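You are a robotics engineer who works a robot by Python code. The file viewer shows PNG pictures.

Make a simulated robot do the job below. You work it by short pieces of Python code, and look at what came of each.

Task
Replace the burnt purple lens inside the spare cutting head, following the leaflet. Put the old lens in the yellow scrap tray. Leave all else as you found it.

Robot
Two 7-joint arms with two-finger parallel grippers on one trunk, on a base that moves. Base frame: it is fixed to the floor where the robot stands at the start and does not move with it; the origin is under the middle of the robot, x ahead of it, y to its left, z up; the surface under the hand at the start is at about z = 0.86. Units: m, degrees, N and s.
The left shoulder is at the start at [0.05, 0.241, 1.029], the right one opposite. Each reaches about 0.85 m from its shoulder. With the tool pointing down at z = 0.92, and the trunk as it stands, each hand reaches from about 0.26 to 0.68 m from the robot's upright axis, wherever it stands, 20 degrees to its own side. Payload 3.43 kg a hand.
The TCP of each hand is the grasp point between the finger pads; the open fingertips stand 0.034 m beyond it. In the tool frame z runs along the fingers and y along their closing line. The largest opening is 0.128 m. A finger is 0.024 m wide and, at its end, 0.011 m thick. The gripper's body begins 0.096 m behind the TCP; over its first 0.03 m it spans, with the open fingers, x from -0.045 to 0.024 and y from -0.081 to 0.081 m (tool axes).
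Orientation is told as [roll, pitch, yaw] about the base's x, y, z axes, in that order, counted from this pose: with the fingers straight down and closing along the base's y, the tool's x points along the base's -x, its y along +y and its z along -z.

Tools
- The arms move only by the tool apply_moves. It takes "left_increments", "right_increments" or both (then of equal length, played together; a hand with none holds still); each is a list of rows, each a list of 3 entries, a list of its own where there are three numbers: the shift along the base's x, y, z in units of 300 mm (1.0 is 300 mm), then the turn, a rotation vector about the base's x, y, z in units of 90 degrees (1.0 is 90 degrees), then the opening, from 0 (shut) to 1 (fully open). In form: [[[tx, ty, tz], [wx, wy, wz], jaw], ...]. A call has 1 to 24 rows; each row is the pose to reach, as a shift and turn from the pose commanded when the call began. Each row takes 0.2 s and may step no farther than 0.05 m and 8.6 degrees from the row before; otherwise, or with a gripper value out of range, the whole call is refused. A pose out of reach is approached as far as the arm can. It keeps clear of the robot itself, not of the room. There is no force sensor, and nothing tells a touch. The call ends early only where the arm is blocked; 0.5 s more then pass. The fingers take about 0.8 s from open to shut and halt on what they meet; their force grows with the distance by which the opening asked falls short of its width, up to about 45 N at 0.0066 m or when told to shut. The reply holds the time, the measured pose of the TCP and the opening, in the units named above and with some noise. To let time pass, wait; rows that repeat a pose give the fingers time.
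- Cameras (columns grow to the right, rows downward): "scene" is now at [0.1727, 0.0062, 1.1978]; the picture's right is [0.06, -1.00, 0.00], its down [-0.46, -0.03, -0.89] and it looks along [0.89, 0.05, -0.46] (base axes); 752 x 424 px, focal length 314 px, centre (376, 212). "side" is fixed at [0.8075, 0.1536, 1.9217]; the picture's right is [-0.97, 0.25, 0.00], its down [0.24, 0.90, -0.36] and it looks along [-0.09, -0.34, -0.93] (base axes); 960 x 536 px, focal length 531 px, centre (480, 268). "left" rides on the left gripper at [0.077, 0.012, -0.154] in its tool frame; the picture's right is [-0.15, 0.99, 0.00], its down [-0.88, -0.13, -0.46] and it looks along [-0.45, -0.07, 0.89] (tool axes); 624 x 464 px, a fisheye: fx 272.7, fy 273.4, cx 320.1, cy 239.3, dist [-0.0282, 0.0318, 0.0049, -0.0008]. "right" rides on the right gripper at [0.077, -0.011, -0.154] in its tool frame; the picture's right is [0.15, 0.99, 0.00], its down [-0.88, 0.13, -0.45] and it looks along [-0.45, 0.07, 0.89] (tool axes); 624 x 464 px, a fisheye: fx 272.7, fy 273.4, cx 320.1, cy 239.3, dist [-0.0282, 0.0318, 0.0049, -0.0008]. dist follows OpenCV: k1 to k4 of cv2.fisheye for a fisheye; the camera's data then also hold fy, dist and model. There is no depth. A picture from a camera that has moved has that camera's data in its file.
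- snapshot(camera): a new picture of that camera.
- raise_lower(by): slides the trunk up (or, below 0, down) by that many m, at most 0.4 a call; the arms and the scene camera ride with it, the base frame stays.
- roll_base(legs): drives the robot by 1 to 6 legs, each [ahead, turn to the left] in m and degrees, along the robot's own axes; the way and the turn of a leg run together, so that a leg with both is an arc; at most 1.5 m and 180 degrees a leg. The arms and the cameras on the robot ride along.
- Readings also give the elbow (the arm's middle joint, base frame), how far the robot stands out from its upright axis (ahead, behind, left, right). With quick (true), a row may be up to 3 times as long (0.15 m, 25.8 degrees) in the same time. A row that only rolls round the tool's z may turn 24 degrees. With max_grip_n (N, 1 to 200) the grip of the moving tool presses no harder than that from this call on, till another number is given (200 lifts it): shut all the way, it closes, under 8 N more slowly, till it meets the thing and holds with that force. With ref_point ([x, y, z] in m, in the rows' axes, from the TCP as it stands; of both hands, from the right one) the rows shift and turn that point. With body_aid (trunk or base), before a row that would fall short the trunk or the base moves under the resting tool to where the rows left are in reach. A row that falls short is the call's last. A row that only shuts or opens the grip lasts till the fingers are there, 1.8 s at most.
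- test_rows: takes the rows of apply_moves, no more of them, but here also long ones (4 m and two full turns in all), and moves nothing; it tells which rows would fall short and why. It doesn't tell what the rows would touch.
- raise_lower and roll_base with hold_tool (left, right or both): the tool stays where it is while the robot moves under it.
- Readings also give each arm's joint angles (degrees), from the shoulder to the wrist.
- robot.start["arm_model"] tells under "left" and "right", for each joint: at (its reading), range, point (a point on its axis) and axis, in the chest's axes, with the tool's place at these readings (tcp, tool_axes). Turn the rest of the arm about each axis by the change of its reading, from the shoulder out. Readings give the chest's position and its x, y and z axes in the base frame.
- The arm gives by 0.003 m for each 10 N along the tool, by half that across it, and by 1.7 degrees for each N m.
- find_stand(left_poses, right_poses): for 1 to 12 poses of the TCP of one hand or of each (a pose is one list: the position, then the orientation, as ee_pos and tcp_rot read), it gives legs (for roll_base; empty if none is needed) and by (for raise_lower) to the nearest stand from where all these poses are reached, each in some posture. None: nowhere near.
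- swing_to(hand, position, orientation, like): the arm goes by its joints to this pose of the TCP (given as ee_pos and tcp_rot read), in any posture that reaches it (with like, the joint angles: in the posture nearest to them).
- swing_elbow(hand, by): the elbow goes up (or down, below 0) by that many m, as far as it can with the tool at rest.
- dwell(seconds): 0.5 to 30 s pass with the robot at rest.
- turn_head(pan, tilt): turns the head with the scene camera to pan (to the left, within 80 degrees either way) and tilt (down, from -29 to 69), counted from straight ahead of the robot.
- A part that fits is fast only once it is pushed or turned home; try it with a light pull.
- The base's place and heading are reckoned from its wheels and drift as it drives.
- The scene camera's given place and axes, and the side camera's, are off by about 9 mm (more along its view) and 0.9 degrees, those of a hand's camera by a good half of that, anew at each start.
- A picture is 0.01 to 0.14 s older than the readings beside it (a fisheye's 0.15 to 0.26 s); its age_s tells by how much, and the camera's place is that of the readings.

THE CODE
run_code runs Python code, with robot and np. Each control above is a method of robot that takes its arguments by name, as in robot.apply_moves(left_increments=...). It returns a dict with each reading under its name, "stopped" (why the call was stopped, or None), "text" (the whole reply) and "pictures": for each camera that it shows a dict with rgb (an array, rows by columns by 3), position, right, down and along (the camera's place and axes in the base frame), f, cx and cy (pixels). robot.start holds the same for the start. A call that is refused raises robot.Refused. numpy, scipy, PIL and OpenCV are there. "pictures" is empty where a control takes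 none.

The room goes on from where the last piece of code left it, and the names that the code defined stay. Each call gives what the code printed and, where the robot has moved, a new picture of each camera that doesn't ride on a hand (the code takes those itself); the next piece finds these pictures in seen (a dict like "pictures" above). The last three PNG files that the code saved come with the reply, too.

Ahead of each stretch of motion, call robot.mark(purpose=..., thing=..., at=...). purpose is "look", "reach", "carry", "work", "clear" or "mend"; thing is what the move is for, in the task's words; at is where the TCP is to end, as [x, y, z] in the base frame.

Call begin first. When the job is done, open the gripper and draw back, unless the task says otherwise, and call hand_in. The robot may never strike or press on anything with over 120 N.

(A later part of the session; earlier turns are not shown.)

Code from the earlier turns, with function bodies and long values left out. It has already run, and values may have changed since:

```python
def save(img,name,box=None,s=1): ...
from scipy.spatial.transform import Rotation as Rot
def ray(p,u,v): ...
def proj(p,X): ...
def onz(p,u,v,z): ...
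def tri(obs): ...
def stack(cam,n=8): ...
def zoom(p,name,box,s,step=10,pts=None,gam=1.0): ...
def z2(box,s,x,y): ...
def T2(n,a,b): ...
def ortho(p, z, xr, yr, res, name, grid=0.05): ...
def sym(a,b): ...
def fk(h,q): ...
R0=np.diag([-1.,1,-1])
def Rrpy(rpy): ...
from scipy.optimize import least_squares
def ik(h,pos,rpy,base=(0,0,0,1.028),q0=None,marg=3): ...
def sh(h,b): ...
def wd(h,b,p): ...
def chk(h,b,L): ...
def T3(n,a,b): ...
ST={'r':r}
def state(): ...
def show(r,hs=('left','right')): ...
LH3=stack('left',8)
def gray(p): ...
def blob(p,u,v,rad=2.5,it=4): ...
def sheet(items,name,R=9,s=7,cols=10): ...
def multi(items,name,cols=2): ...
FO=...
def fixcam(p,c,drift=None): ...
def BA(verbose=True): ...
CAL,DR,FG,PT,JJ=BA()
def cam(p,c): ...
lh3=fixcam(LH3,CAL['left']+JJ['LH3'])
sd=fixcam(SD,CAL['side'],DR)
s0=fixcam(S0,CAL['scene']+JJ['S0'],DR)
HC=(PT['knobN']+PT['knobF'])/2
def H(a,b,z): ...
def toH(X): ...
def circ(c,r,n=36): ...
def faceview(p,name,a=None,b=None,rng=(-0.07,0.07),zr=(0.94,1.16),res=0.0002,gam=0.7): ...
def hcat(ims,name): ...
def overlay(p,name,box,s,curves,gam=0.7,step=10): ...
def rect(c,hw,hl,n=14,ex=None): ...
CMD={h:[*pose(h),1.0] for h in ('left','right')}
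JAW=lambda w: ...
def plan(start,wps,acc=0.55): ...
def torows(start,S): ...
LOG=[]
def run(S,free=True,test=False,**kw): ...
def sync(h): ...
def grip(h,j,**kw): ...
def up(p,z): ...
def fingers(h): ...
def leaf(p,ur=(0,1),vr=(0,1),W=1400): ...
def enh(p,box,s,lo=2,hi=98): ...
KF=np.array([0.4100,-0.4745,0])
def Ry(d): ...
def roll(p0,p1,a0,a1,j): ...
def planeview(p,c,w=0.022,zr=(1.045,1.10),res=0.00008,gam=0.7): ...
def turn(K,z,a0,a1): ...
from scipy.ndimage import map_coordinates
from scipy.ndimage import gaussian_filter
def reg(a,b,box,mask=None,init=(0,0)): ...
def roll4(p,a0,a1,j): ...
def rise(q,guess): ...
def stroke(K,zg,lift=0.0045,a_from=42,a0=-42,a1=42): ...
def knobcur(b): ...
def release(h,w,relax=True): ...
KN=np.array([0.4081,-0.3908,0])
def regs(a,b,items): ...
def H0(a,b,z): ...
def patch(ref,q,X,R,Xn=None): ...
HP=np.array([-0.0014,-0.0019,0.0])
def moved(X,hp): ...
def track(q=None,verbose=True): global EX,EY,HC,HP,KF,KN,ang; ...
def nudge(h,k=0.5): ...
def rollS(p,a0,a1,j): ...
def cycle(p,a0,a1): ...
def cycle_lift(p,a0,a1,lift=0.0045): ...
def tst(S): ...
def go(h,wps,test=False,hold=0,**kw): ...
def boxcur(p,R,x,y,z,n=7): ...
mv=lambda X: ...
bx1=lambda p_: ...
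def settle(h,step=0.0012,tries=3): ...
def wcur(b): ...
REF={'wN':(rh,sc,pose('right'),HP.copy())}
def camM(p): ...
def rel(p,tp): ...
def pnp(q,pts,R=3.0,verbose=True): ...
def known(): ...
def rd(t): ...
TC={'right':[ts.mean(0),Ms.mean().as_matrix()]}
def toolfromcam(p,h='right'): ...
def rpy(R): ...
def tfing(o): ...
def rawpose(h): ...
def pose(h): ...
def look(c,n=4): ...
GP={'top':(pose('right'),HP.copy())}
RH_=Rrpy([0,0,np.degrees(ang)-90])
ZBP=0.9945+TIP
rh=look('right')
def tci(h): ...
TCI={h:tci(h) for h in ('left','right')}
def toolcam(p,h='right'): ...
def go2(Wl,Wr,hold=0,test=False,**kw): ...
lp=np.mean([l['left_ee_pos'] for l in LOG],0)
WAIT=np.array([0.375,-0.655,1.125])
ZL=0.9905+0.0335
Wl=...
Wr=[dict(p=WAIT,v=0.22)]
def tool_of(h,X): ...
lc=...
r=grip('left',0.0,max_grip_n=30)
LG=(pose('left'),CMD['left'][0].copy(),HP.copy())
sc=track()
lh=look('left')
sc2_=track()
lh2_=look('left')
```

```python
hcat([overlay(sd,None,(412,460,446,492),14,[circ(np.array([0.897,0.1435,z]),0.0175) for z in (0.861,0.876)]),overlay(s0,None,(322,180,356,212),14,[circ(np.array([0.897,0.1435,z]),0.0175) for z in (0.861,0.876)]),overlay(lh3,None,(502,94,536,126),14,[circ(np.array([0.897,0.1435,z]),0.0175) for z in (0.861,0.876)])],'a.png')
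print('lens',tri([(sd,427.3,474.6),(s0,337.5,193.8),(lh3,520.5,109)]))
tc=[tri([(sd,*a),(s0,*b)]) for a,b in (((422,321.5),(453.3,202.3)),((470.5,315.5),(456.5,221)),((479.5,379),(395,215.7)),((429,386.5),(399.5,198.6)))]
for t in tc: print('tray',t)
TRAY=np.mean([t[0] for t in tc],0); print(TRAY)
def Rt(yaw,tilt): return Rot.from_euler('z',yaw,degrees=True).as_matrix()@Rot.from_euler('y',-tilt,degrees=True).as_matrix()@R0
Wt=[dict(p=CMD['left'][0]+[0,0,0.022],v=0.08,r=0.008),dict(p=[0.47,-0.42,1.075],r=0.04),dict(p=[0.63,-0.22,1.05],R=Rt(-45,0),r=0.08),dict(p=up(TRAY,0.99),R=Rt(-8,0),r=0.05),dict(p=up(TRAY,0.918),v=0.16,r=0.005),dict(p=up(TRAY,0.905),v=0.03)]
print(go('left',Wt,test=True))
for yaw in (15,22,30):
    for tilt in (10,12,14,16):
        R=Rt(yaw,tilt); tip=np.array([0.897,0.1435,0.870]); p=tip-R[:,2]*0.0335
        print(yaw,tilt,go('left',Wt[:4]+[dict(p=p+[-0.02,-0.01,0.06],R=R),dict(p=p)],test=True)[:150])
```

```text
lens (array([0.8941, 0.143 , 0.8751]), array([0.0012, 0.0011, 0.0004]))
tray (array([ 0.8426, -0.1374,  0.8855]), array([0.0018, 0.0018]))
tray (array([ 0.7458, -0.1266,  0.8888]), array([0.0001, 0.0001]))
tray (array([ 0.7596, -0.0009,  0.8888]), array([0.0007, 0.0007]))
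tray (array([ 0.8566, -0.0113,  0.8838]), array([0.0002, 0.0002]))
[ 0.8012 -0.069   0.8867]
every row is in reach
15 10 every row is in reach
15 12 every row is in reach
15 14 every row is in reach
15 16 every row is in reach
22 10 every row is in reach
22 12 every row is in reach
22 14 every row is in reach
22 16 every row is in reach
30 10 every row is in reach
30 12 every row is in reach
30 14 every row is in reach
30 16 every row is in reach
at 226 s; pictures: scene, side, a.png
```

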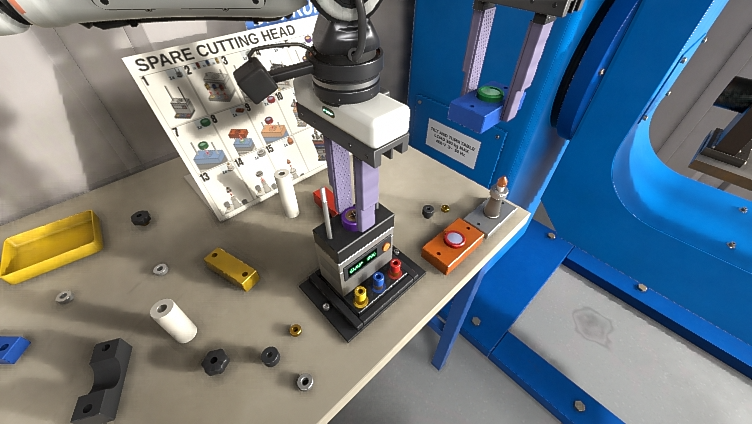

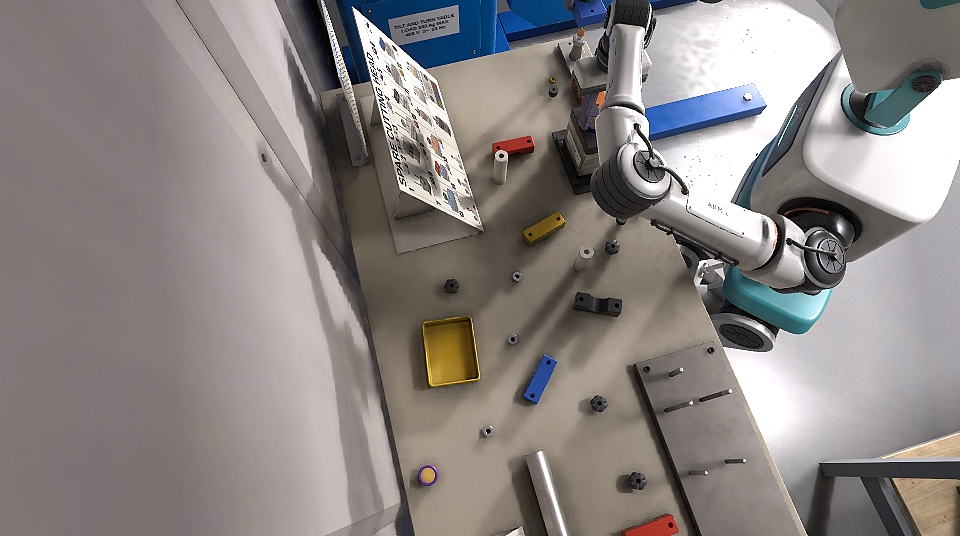

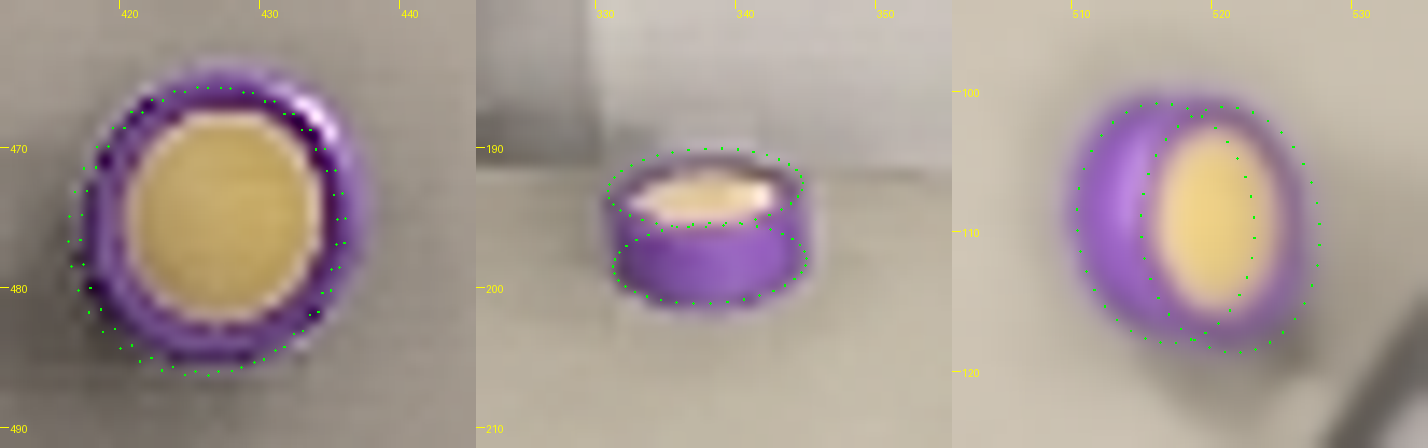

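```python
robot.mark(purpose="carry", thing="old lens to the yellow scrap tray", at=list(up(TRAY,0.905)))
go('left',Wt)
sc=track(); lh=look('left'); sdn=look('side')
hcat([overlay(toolcam(lh,'left'),None,(200,110,440,310),3.5,[]),overlay(sdn,None,(400,270,560,410),5,[])],'a.png')
hcat([overlay(sc,None,(320,185,395,255),10,[circ(H(0,0,0.989),0.018),circ(H(0,0,0.981),0.018)])],'b.png')
Bn=tuple(ST['r']['chest position'][:2])+(-45.9,ST['r']['chest position'][2])
for tilt in (8,10,12):
    R=Rt(22,tilt); p=np.array([0.8943,0.1428,0.870])-R[:,2]*0.0335
    q,e,el=ik('left',p,rpy(R),Bn,ST['r']['left_joint angles']); print(tilt,np.round(q),round(e,1),el)
```

```text
t 230.7 left rows 21 pos [ 0.8025 -0.0675  0.9076] err mm [1.3 1.5 2.6] deg [-0.  -0.2 -0.2] open 0.0345 q [ 105   67 -120   60  -77   79 -152] 
track: static 11 head 7 shift mm [-0.8372 -1.2811] yaw -0.34 rms px 0.09 KN [ 0.407  -0.3916] KF [ 0.4086 -0.4756]
8 [  87.   62. -116.    7.  -64.   77. -167.] 6.3 [0.559  0.0605 1.1526]
10 [  90.   65. -115.   14.  -68.   74. -163.] 0.0 [0.5553 0.076  1.1599]
12 [  97.   71. -120.   28.  -73.   70. -156.] 0.0 [0.5446 0.1077 1.173 ]
at 231 s; pictures: scene, side, a.png, b.png
```

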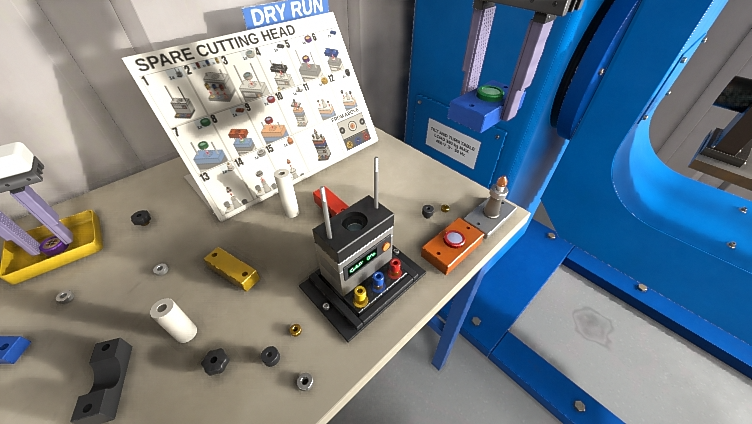

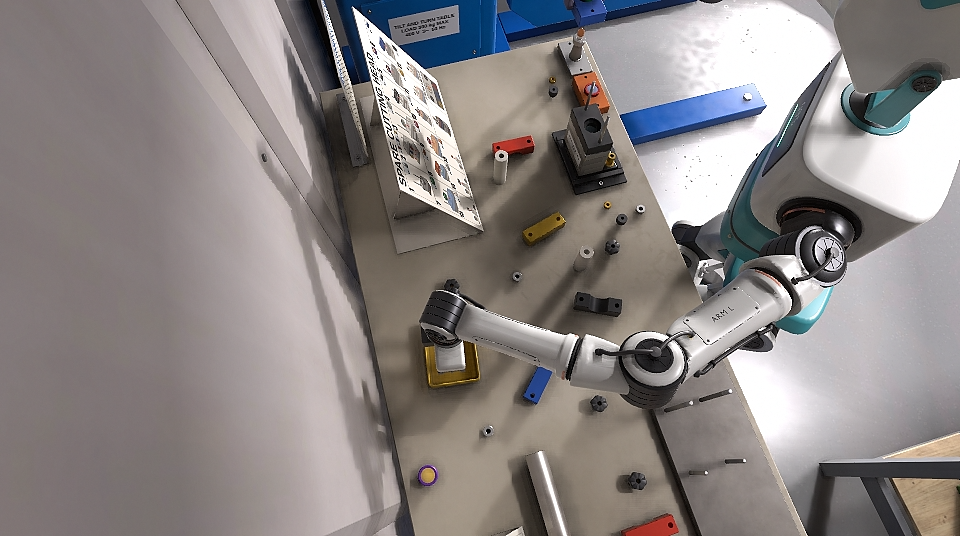

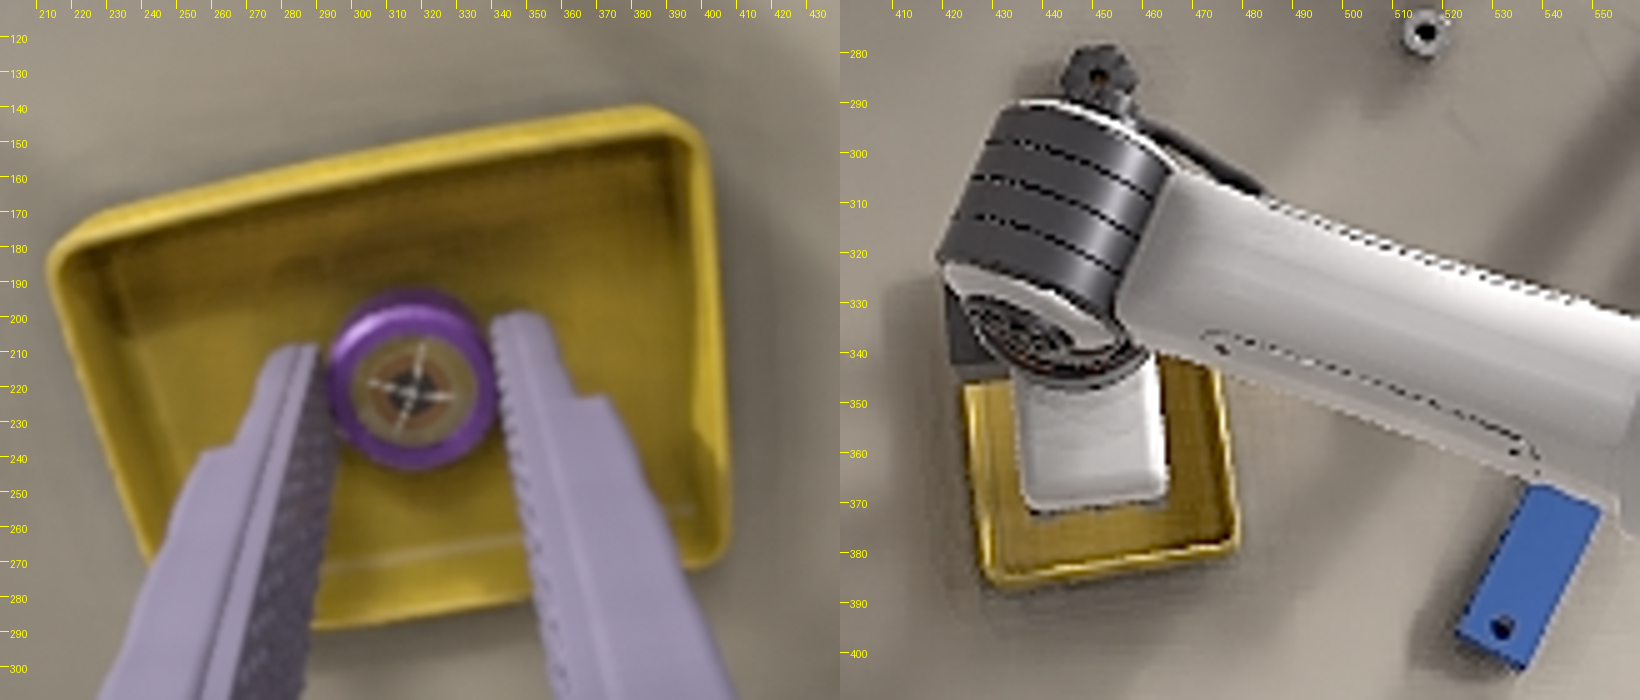

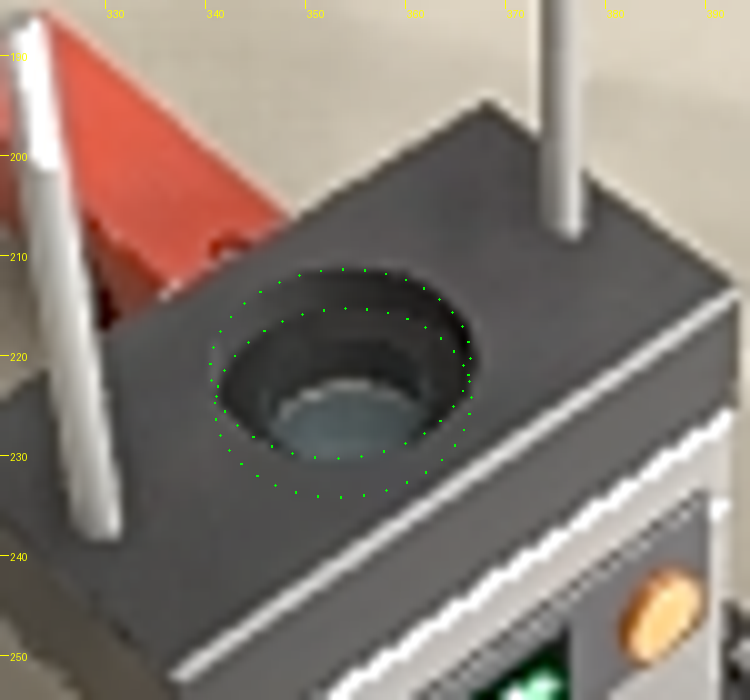

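```python
robot.mark(purpose="clear", thing="old lens", at=list(up(TRAY,0.96)))
run({'left':[(CMD['left'][0]+[0,0,0.0015],CMD['left'][1],0.0),(CMD['left'][0]+[0,0,0.0015],CMD['left'][1],JAW(0.052))]})
TILT=11.5; RN=Rt(22,TILT); NL=np.array([0.8943,0.1428,0.876]); TIPL=0.0335
def tcp_for(tip,R): return np.asarray(tip)-R[:,2]*TIPL
pg=tcp_for(NL-[0,0,0.0055],RN)
robot.mark(purpose="reach", thing="new purple lens", at=list(pg))
p=CMD['left'][0]
go('left',[dict(p=up(p,0.965),v=0.18,r=0.025),dict(p=[0.855,0.10,0.965],R=Rt(18,10),r=0.04),dict(p=pg+[-0.002,-0.001,0.035],R=RN,r=0.01),dict(p=pg+[0,0,0.02],v=0.08)],hold=2)
lh=look('left',6); sdn=look('side')
nc=[circ(NL,0.0175),circ(NL,0.012),circ(up(NL,0.861),0.0175)]
hcat([overlay(toolcam(lh,'left'),None,(265,150,375,270),7,[tool_of('left',c) for c in nc]+tfing(0.052)),overlay(sdn,None,(370,300,560,536),3.5,[])],'a.png')
zoom(lh,'b.png',(0,0,624,464),2,50)
```

```text
t 231.9 left rows 2 pos [ 0.8017 -0.0683  0.9056] err mm [ 0.5  0.7 -0.9] deg [ 0.1 -0.3 -0.2] open 0.0523 q [ 105   67 -120   61  -77   79 -152] 
t 234.6 left rows 12 pos [0.8873 0.1405 0.9232] err mm [-0.8  0.2 -0.1] deg [ 0.  -0.1 -0.2] open 0.0523 q [  99   72 -115   29  -79   74 -156]
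at 235 s; pictures: scene, side, a.png, b.png
```

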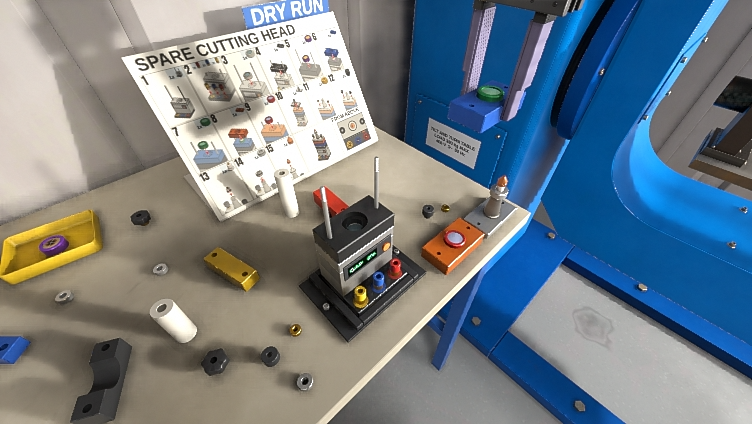

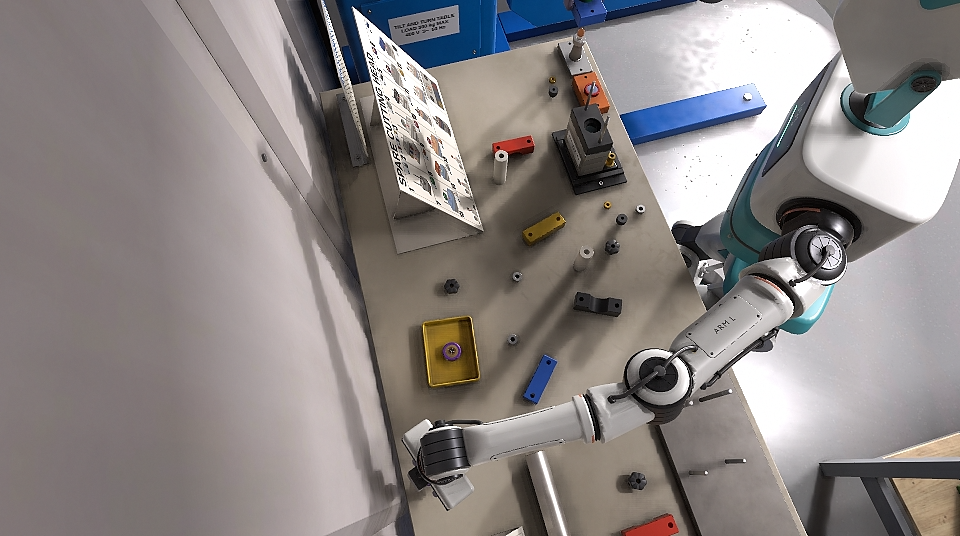

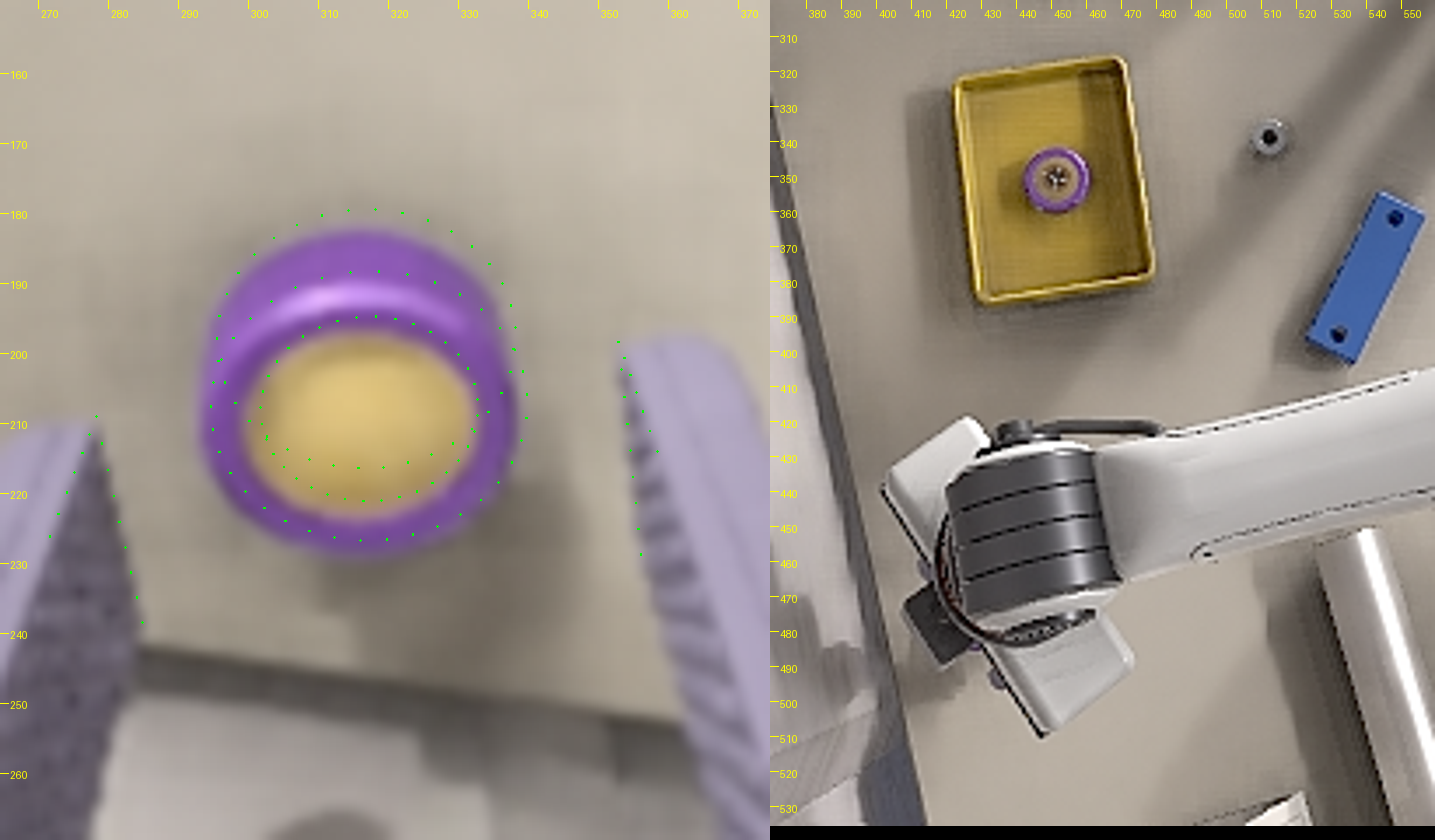

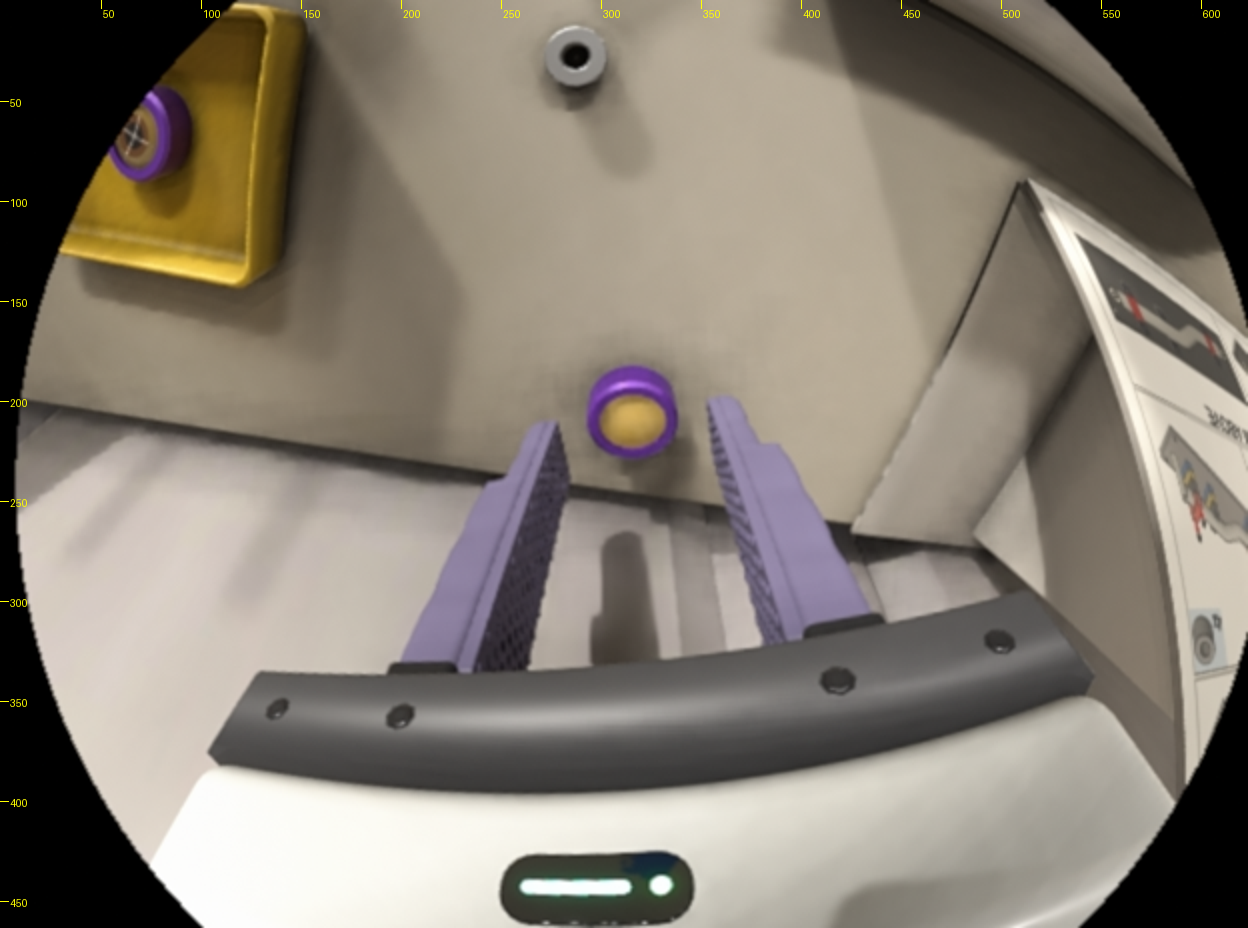

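```python
def worldcam(p,h,cmd=None):
    t0,R=(CMD[h][0],CMD[h][1]) if cmd is None else cmd[:2]
    t,M=TCI[h]; q=dict(p); q['position']=t0+R@t; q['right'],q['down'],q['along']=(R@M).T; return q
def radial(p,c,r0,r1,feat,angs):
    """subpixel edge points along rays from c; feat falls outward"""
    out=[]
    for a in np.radians(angs):
        r=np.arange(r0,r1,0.1); f=map_coordinates(feat,[c[1]+r*np.sin(a),c[0]+r*np.cos(a)],order=3)
        g=(-np.gradient(f)).clip(0); i=g.argmax(); m=np.abs(r-r[i])<1.5; rr=(r[m]*g[m]**2).sum()/(g[m]**2).sum()
        out.append([c[0]+rr*np.cos(a),c[1]+rr*np.sin(a)])
    return np.array(out)
def fitcirc(q,pts,z,r0,c0):
    Wp=np.array([onz(q,u,v,z) for u,v in pts])
    s=least_squares(lambda x:np.hypot(Wp[:,0]-x[0],Wp[:,1]-x[1])-x[2],[c0[0],c0[1],r0],loss='soft_l1',f_scale=0.0002,x_scale=0.001)
    return s.x,np.std(s.fun)
def glass(p,c):
    a=np.asarray(p['rgb'],float); return radial(p,c,9,21,gaussian_filter(a[...,1]-a[...,2],0.5),np.arange(0,360,10))
wq=worldcam(lh,'left')
u=blob(lh,287.5,27.5,rad=6,it=8); print('nutD seen',onz(wq,*u,PT['nutD'][2]),'model',PT['nutD'])
gp=glass(lh,(316,210)); x,sd_=fitcirc(wq,gp,0.876,0.0125,NL); print('glass',x,sd_)
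a=np.asarray(lh['rgb'],float); fe=gaussian_filter(a[...,2]-a[...,1],0.5)
x2,s2=fitcirc(wq,radial(lh,(315.5,209),18,27,fe,np.arange(10,171,10)),0.875,0.0175,NL); print('top rim',x2,s2)
x3,s3=fitcirc(wq,radial(lh,(315.5,203),18,27,fe,np.arange(200,341,10)),0.862,0.0175,NL); print('foot',x3,s3)
# old lens for comparison
lo=REF['oldlens_seated'][0]; wo=worldcam(lo,'left',(LG[1],RH_))
xo,so=fitcirc(wo,glass(lo,(317.5,221)),0.996,0.0125,HC); print('old glass',xo,so,'HC',HC)
a=np.asarray(lo['rgb'],float); print('old rim',fitcirc(wo,radial(lo,(317.5,220),20,29,gaussian_filter(a[...,2]-a[...,1],0.5),np.arange(40,141,10)),0.995,0.0175,HC))
```

```text
nutD seen [0.7702 0.0943 0.8689] model [0.7671 0.0938 0.8689]
glass [0.8966 0.1421 0.0124] 0.00029346826377337295
top rim [0.8971 0.1424 0.0176] 0.0001226650452688314
foot [0.8967 0.1422 0.0175] 0.00013040648194644045
old glass [ 0.4076 -0.434   0.0126] 0.0001524181326868877 HC [ 0.4078 -0.4336  0.    ]
old rim (array([ 0.407 , -0.4348,  0.0176]), np.float64(9.076795467215895e-05))
at 235 s; pictures: none, as the robot has not moved
```

```python
NL=np.array([0.8968,0.1422,0.876]); pg=tcp_for(NL-[0,0,0.0057],RN)
go('left',[dict(p=pg+[0,0,0.008],v=0.06,r=0.003),dict(p=pg,v=0.04)])
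r=grip('left',0.0,max_grip_n=30)
lh=look('left',6); REF['newlens_table']=(lh,[CMD['left'][0].copy(),RN.copy()])
def lensfit(lh,h='left',cmd=None,ztop=0.876,c=(317,221)):
    wq=worldcam(lh,h,cmd); x,s=fitcirc(wq,glass(lh,c),ztop,0.0125,onz(wq,*c,ztop)); x,s=fitcirc(wq,glass(lh,proj(wq,[x[0],x[1],ztop])),ztop,0.0125,x)
    cc=proj(wq,[x[0],x[1],ztop]); a=np.asarray(lh['rgb'],float); fe=gaussian_filter(a[...,2]-a[...,1],0.5)
    x2,s2=fitcirc(wq,radial(lh,cc,17,27,fe,np.arange(50,131,8)),ztop-0.001,0.0175,x)
    x3,s3=fitcirc(wq,radial(lh,cc-[0,9],17,28,fe,np.arange(235,306,7)),ztop-0.014,0.0175,x)
    print('glass',x,'%.5f'%s,'rim',x2,'foot',x3); return x
x=lensfit(lh)
NL=np.array([x[0],x[1],0.876])
nc=[circ(NL,0.0175),circ(NL,0.0125),circ(up(NL,0.861),0.0175)]
overlay(toolcam(lh,'left'),'a.png',(275,170,360,260),9,[tool_of('left',c) for c in nc]+tfing(r['left_opening']));
```

```text
t 235.7 left rows 3 pos [0.8899 0.1396 0.9027] err mm [-0.7 -0.1 -0.4] deg [-0.1 -0.1 -0.3] open 0.0523 q [  94   70 -114   26  -75   71 -157] 
t 236.8 left rows 1 pos [0.891  0.1393 0.9038] err mm [ 0.4 -0.4  0.7] deg [ 0.  -0.2 -0.2] open 0.0343 q [  94   70 -114   25  -75   72 -157] 
glass [0.8967 0.1422 0.0123] 0.00025 rim [0.8986 0.1429 0.0165] foot [0.8972 0.1424 0.0179]
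at 237 s; pictures: scene, side, a.png
```

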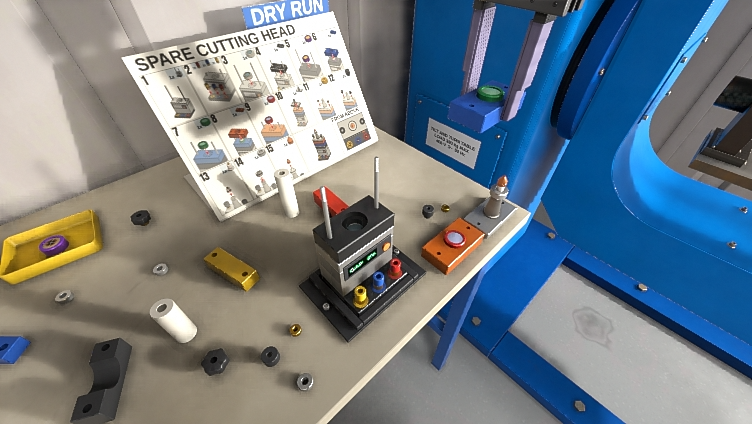

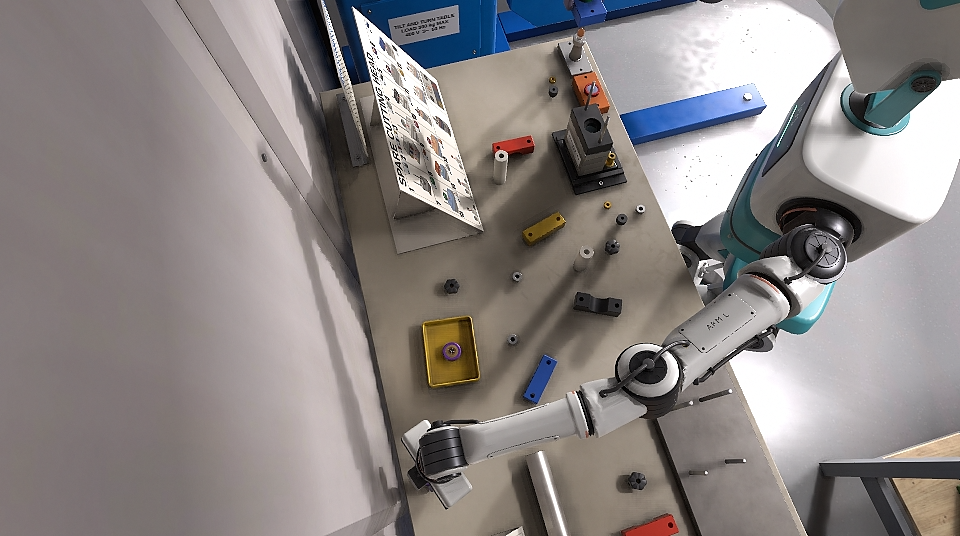

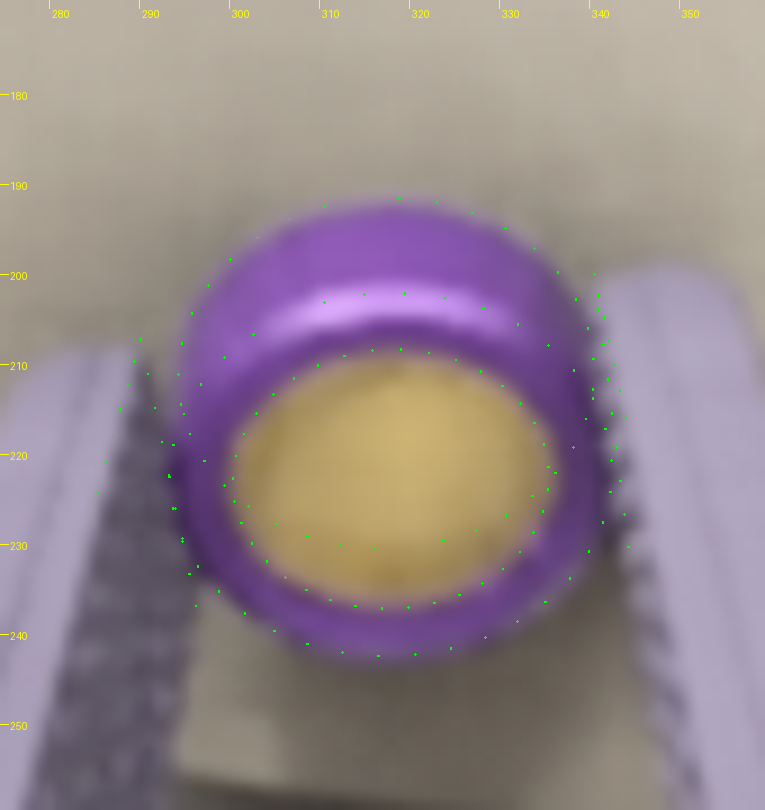

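```python
LOFF=RN.T@(NL-CMD['left'][0]); print(LOFF)
RS=Rt(-88.8,TILT); SEAT=np.array([0.4075,-0.4342,0])
def tcp_lens(ztop,xy=None): return up(SEAT if xy is None else xy,ztop)-RS@LOFF
robot.mark(purpose="carry", thing="new purple lens", at=list(tcp_lens(0.996)))
p=CMD['left'][0]; ph=tcp_lens(1.030)
W=[dict(p=p+[-0.004,-0.002,0.05],v=0.12,r=0.02),dict(p=[0.76,0.03,1.02],R=Rt(-2,TILT),r=0.08),dict(p=[0.56,-0.29,1.07],R=Rt(-58,TILT),r=0.08),dict(p=ph+[0.06,0,0.005],R=RS,r=0.025),dict(p=ph,v=0.12,r=0.012),dict(p=tcp_lens(1.008),v=0.06)]
S=plan(CMD['left'],W); print(len(S),tst({'left':S}))
go('left',W,hold=2)
sc=track(); lh=look('left',6)
x=lensfit(lh,ztop=1.008)
nc=[circ(up(SEAT,1.008),0.0175),circ(up(SEAT,1.008),0.0125),circ(up(SEAT,0.993),0.0175),circ(H(0,0,0.989),0.018),rect(H(0,0,0.989),0.028,0.051),circ(up(KN,1.0745),0.003,12)]
hcat([overlay(toolcam(lh,'left'),None,(255,140,380,280),6,[tool_of('left',c) for c in nc]),overlay(sc,None,(320,185,395,255),10,nc)],'a.png')
```

```text
[-0.0011  0.      0.0279]
25 every row is in reach
t 242.0 left rows 24 pos [ 0.4072 -0.4275  1.043 ] err mm [-0.1  0.1 -0.7] deg [-0.  -0.1 -0. ] open 0.0343 q [ 116   28 -102  102  -74   76 -150] 
t 242.7 left rows 3 pos [ 0.4079 -0.4281  1.0344] err mm [ 0.6 -0.5 -0.8] deg [ 0.  -0.1 -0.1] open 0.0343 q [ 115   28 -102  103  -74   75 -150] 
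track: static 11 head 7 shift mm [-0.8209 -1.3101] yaw -0.29 rms px 0.07 KN [ 0.407  -0.3916] KF [ 0.4087 -0.4756]
glass [ 0.407  -0.4344  0.0129] 0.00116 rim [ 0.4068 -0.4346  0.0181] foot [ 0.4059 -0.4405  0.024 ]
at 243 s; pictures: scene, side, a.png
```

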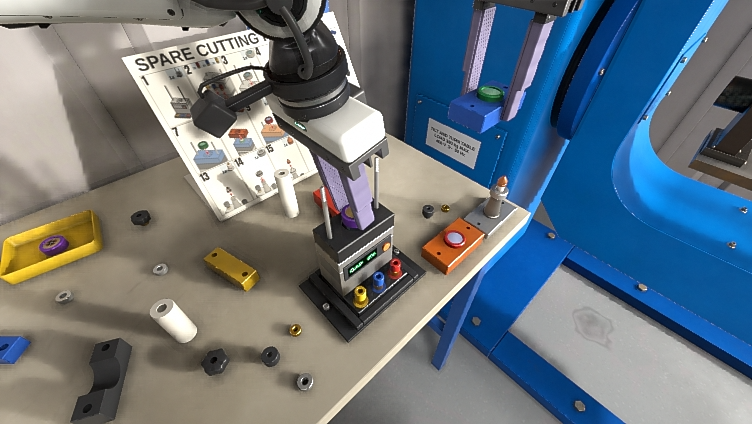

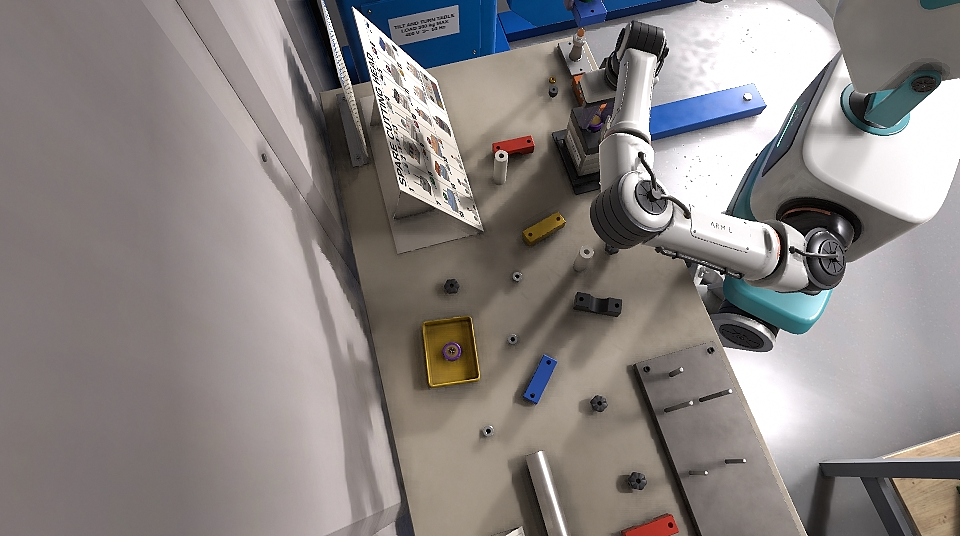

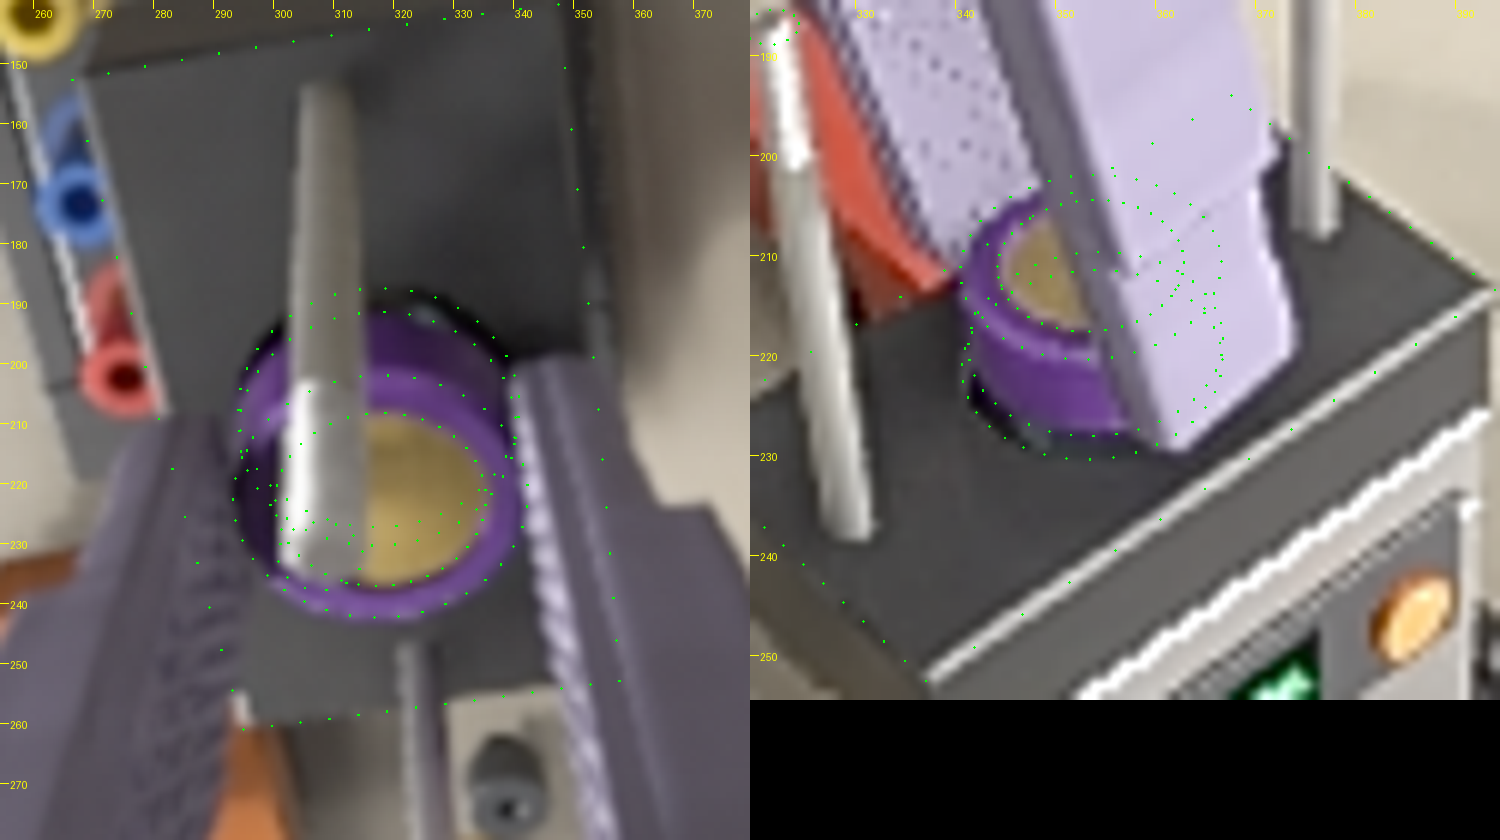

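```python
r=go('left',[dict(p=tcp_lens(1.0005),v=0.02)])
lag=pose('left')[0][2]-CMD['left'][0][2]
if lag<0.0015:
    r=go('left',[dict(p=tcp_lens(0.9955),v=0.02)],hold=1)
sc=track(); lh=look('left',6)
nc=[circ(up(SEAT,0.996),0.0175),circ(up(SEAT,0.996),0.0125),circ(H(0,0,0.989),0.018),rect(H(0,0,0.989),0.028,0.051)]
hcat([overlay(toolcam(lh,'left'),None,(255,140,380,280),6,[tool_of('left',c) for c in nc]),overlay(sc,None,(320,185,395,255),10,nc)],'a.png')
```

```text
t 243.7 left rows 3 pos [ 0.4072 -0.4286  1.0262] err mm [-0.2 -1.  -1.5] deg [ 0.  -0.1  0.1] open 0.0343 q [ 114   28 -103  103  -76   74 -150] 
t 244.3 left rows 3 pos [ 0.4076 -0.4278  1.025 ] err mm [ 0.2 -0.2  2.3] deg [ 0. -0.  0.] open 0.0343 q [ 114   28 -103  103  -76   74 -150] 
track: static 11 head 7 shift mm [-0.8249 -1.3064] yaw -0.22 rms px 0.05 KN [ 0.407  -0.3916] KF [ 0.4087 -0.4756]
at 244 s; pictures: scene, side, a.png
```

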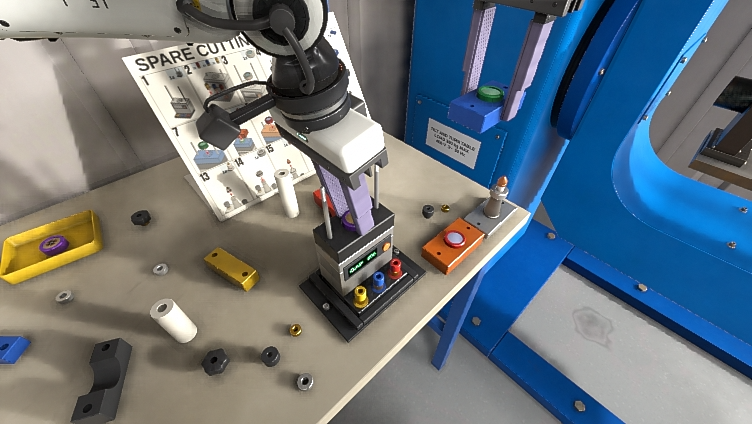

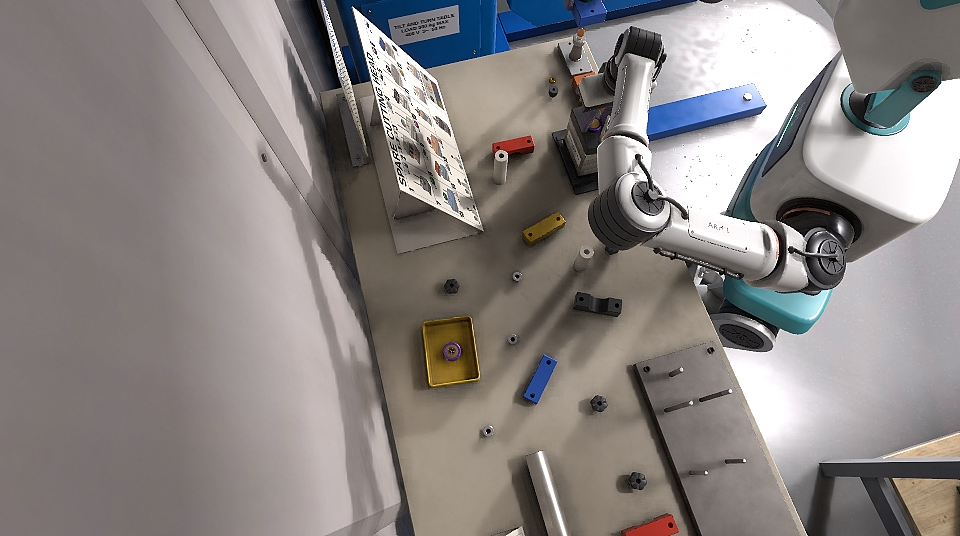

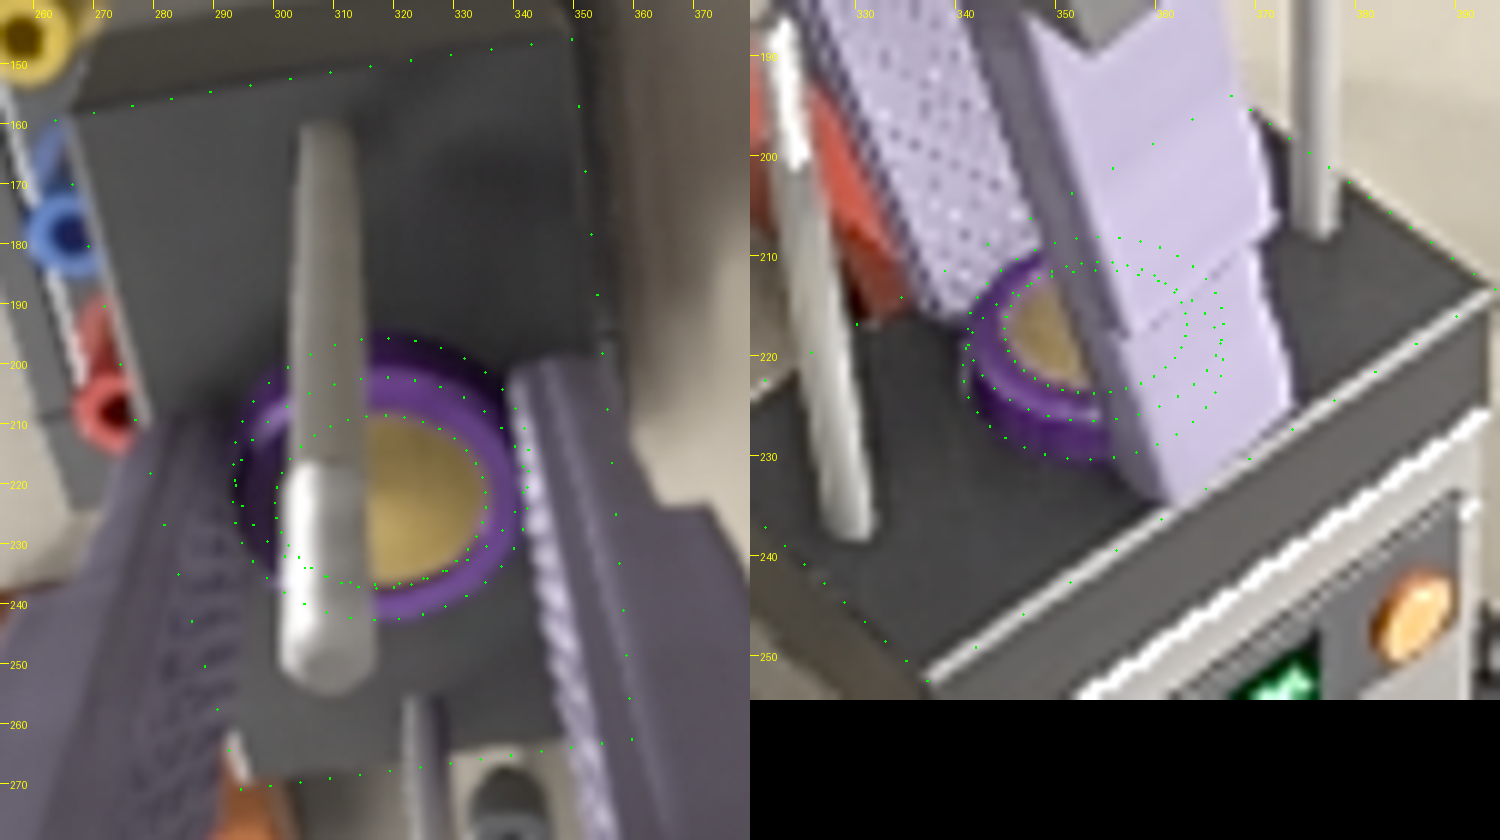

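```python
p=CMD['left'][0]+[0,0,0.0018]
run({'left':[(p,RS,0.0),(p,RS,JAW(0.044))]})
robot.mark(purpose="work", thing="new purple lens (press it home)", at=list(up(SEAT,0.996+TIPL)))
go('left',[dict(p=tcp_for(up(SEAT,1.004),Rt(-88.8,7)),R=Rt(-88.8,7),v=0.08,r=0.003),dict(p=tcp_for(up(SEAT,1.005),RH_),R=RH_,j=JAW(0.0255),v=0.08)],hold=1)
sc0=track()
go('left',[dict(p=tcp_for(up(SEAT,0.996-0.004),RH_),v=0.025)],hold=1)
sc=track()
nc=[circ(up(SEAT,0.996),0.0175),circ(up(SEAT,0.996),0.0125),circ(H(0,0,0.989),0.018)]
hcat([overlay(q,None,(330,195,380,245),9,nc) for q in (REF['blue_above'][1],sc0,sc)],'a.png')
```

```text
t 245.3 left rows 2 pos [ 0.4079 -0.4282  1.0252] err mm [ 0.6 -0.6  0.8] deg [0.1 0.  0. ] open 0.0444 q [ 114   28 -103  103  -76   74 -150] 
t 247.0 left rows 6 pos [ 0.408  -0.4353  1.0376] err mm [ 0.5 -1.1 -0.9] deg [-0.2  0.1  0.2] open 0.0251 q [ 114   19 -102   89  -68   86 -156] 
track: static 11 head 7 shift mm [-0.8394 -1.3641] yaw -0.28 rms px 0.06 KN [ 0.407  -0.3917] KF [ 0.4087 -0.4756]
t 248.0 left rows 4 pos [ 0.407  -0.4336  1.0296] err mm [-0.5  0.6  4.1] deg [-0.3 -0.1  0.1] open 0.0251 q [ 113   19 -102   90  -69   85 -155] 
track: static 11 head 7 shift mm [-0.8755 -1.3195] yaw -0.23 rms px 0.05 KN [ 0.4069 -0.3916] KF [ 0.4086 -0.4756]
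at 248 s; pictures: scene, side, a.png
```

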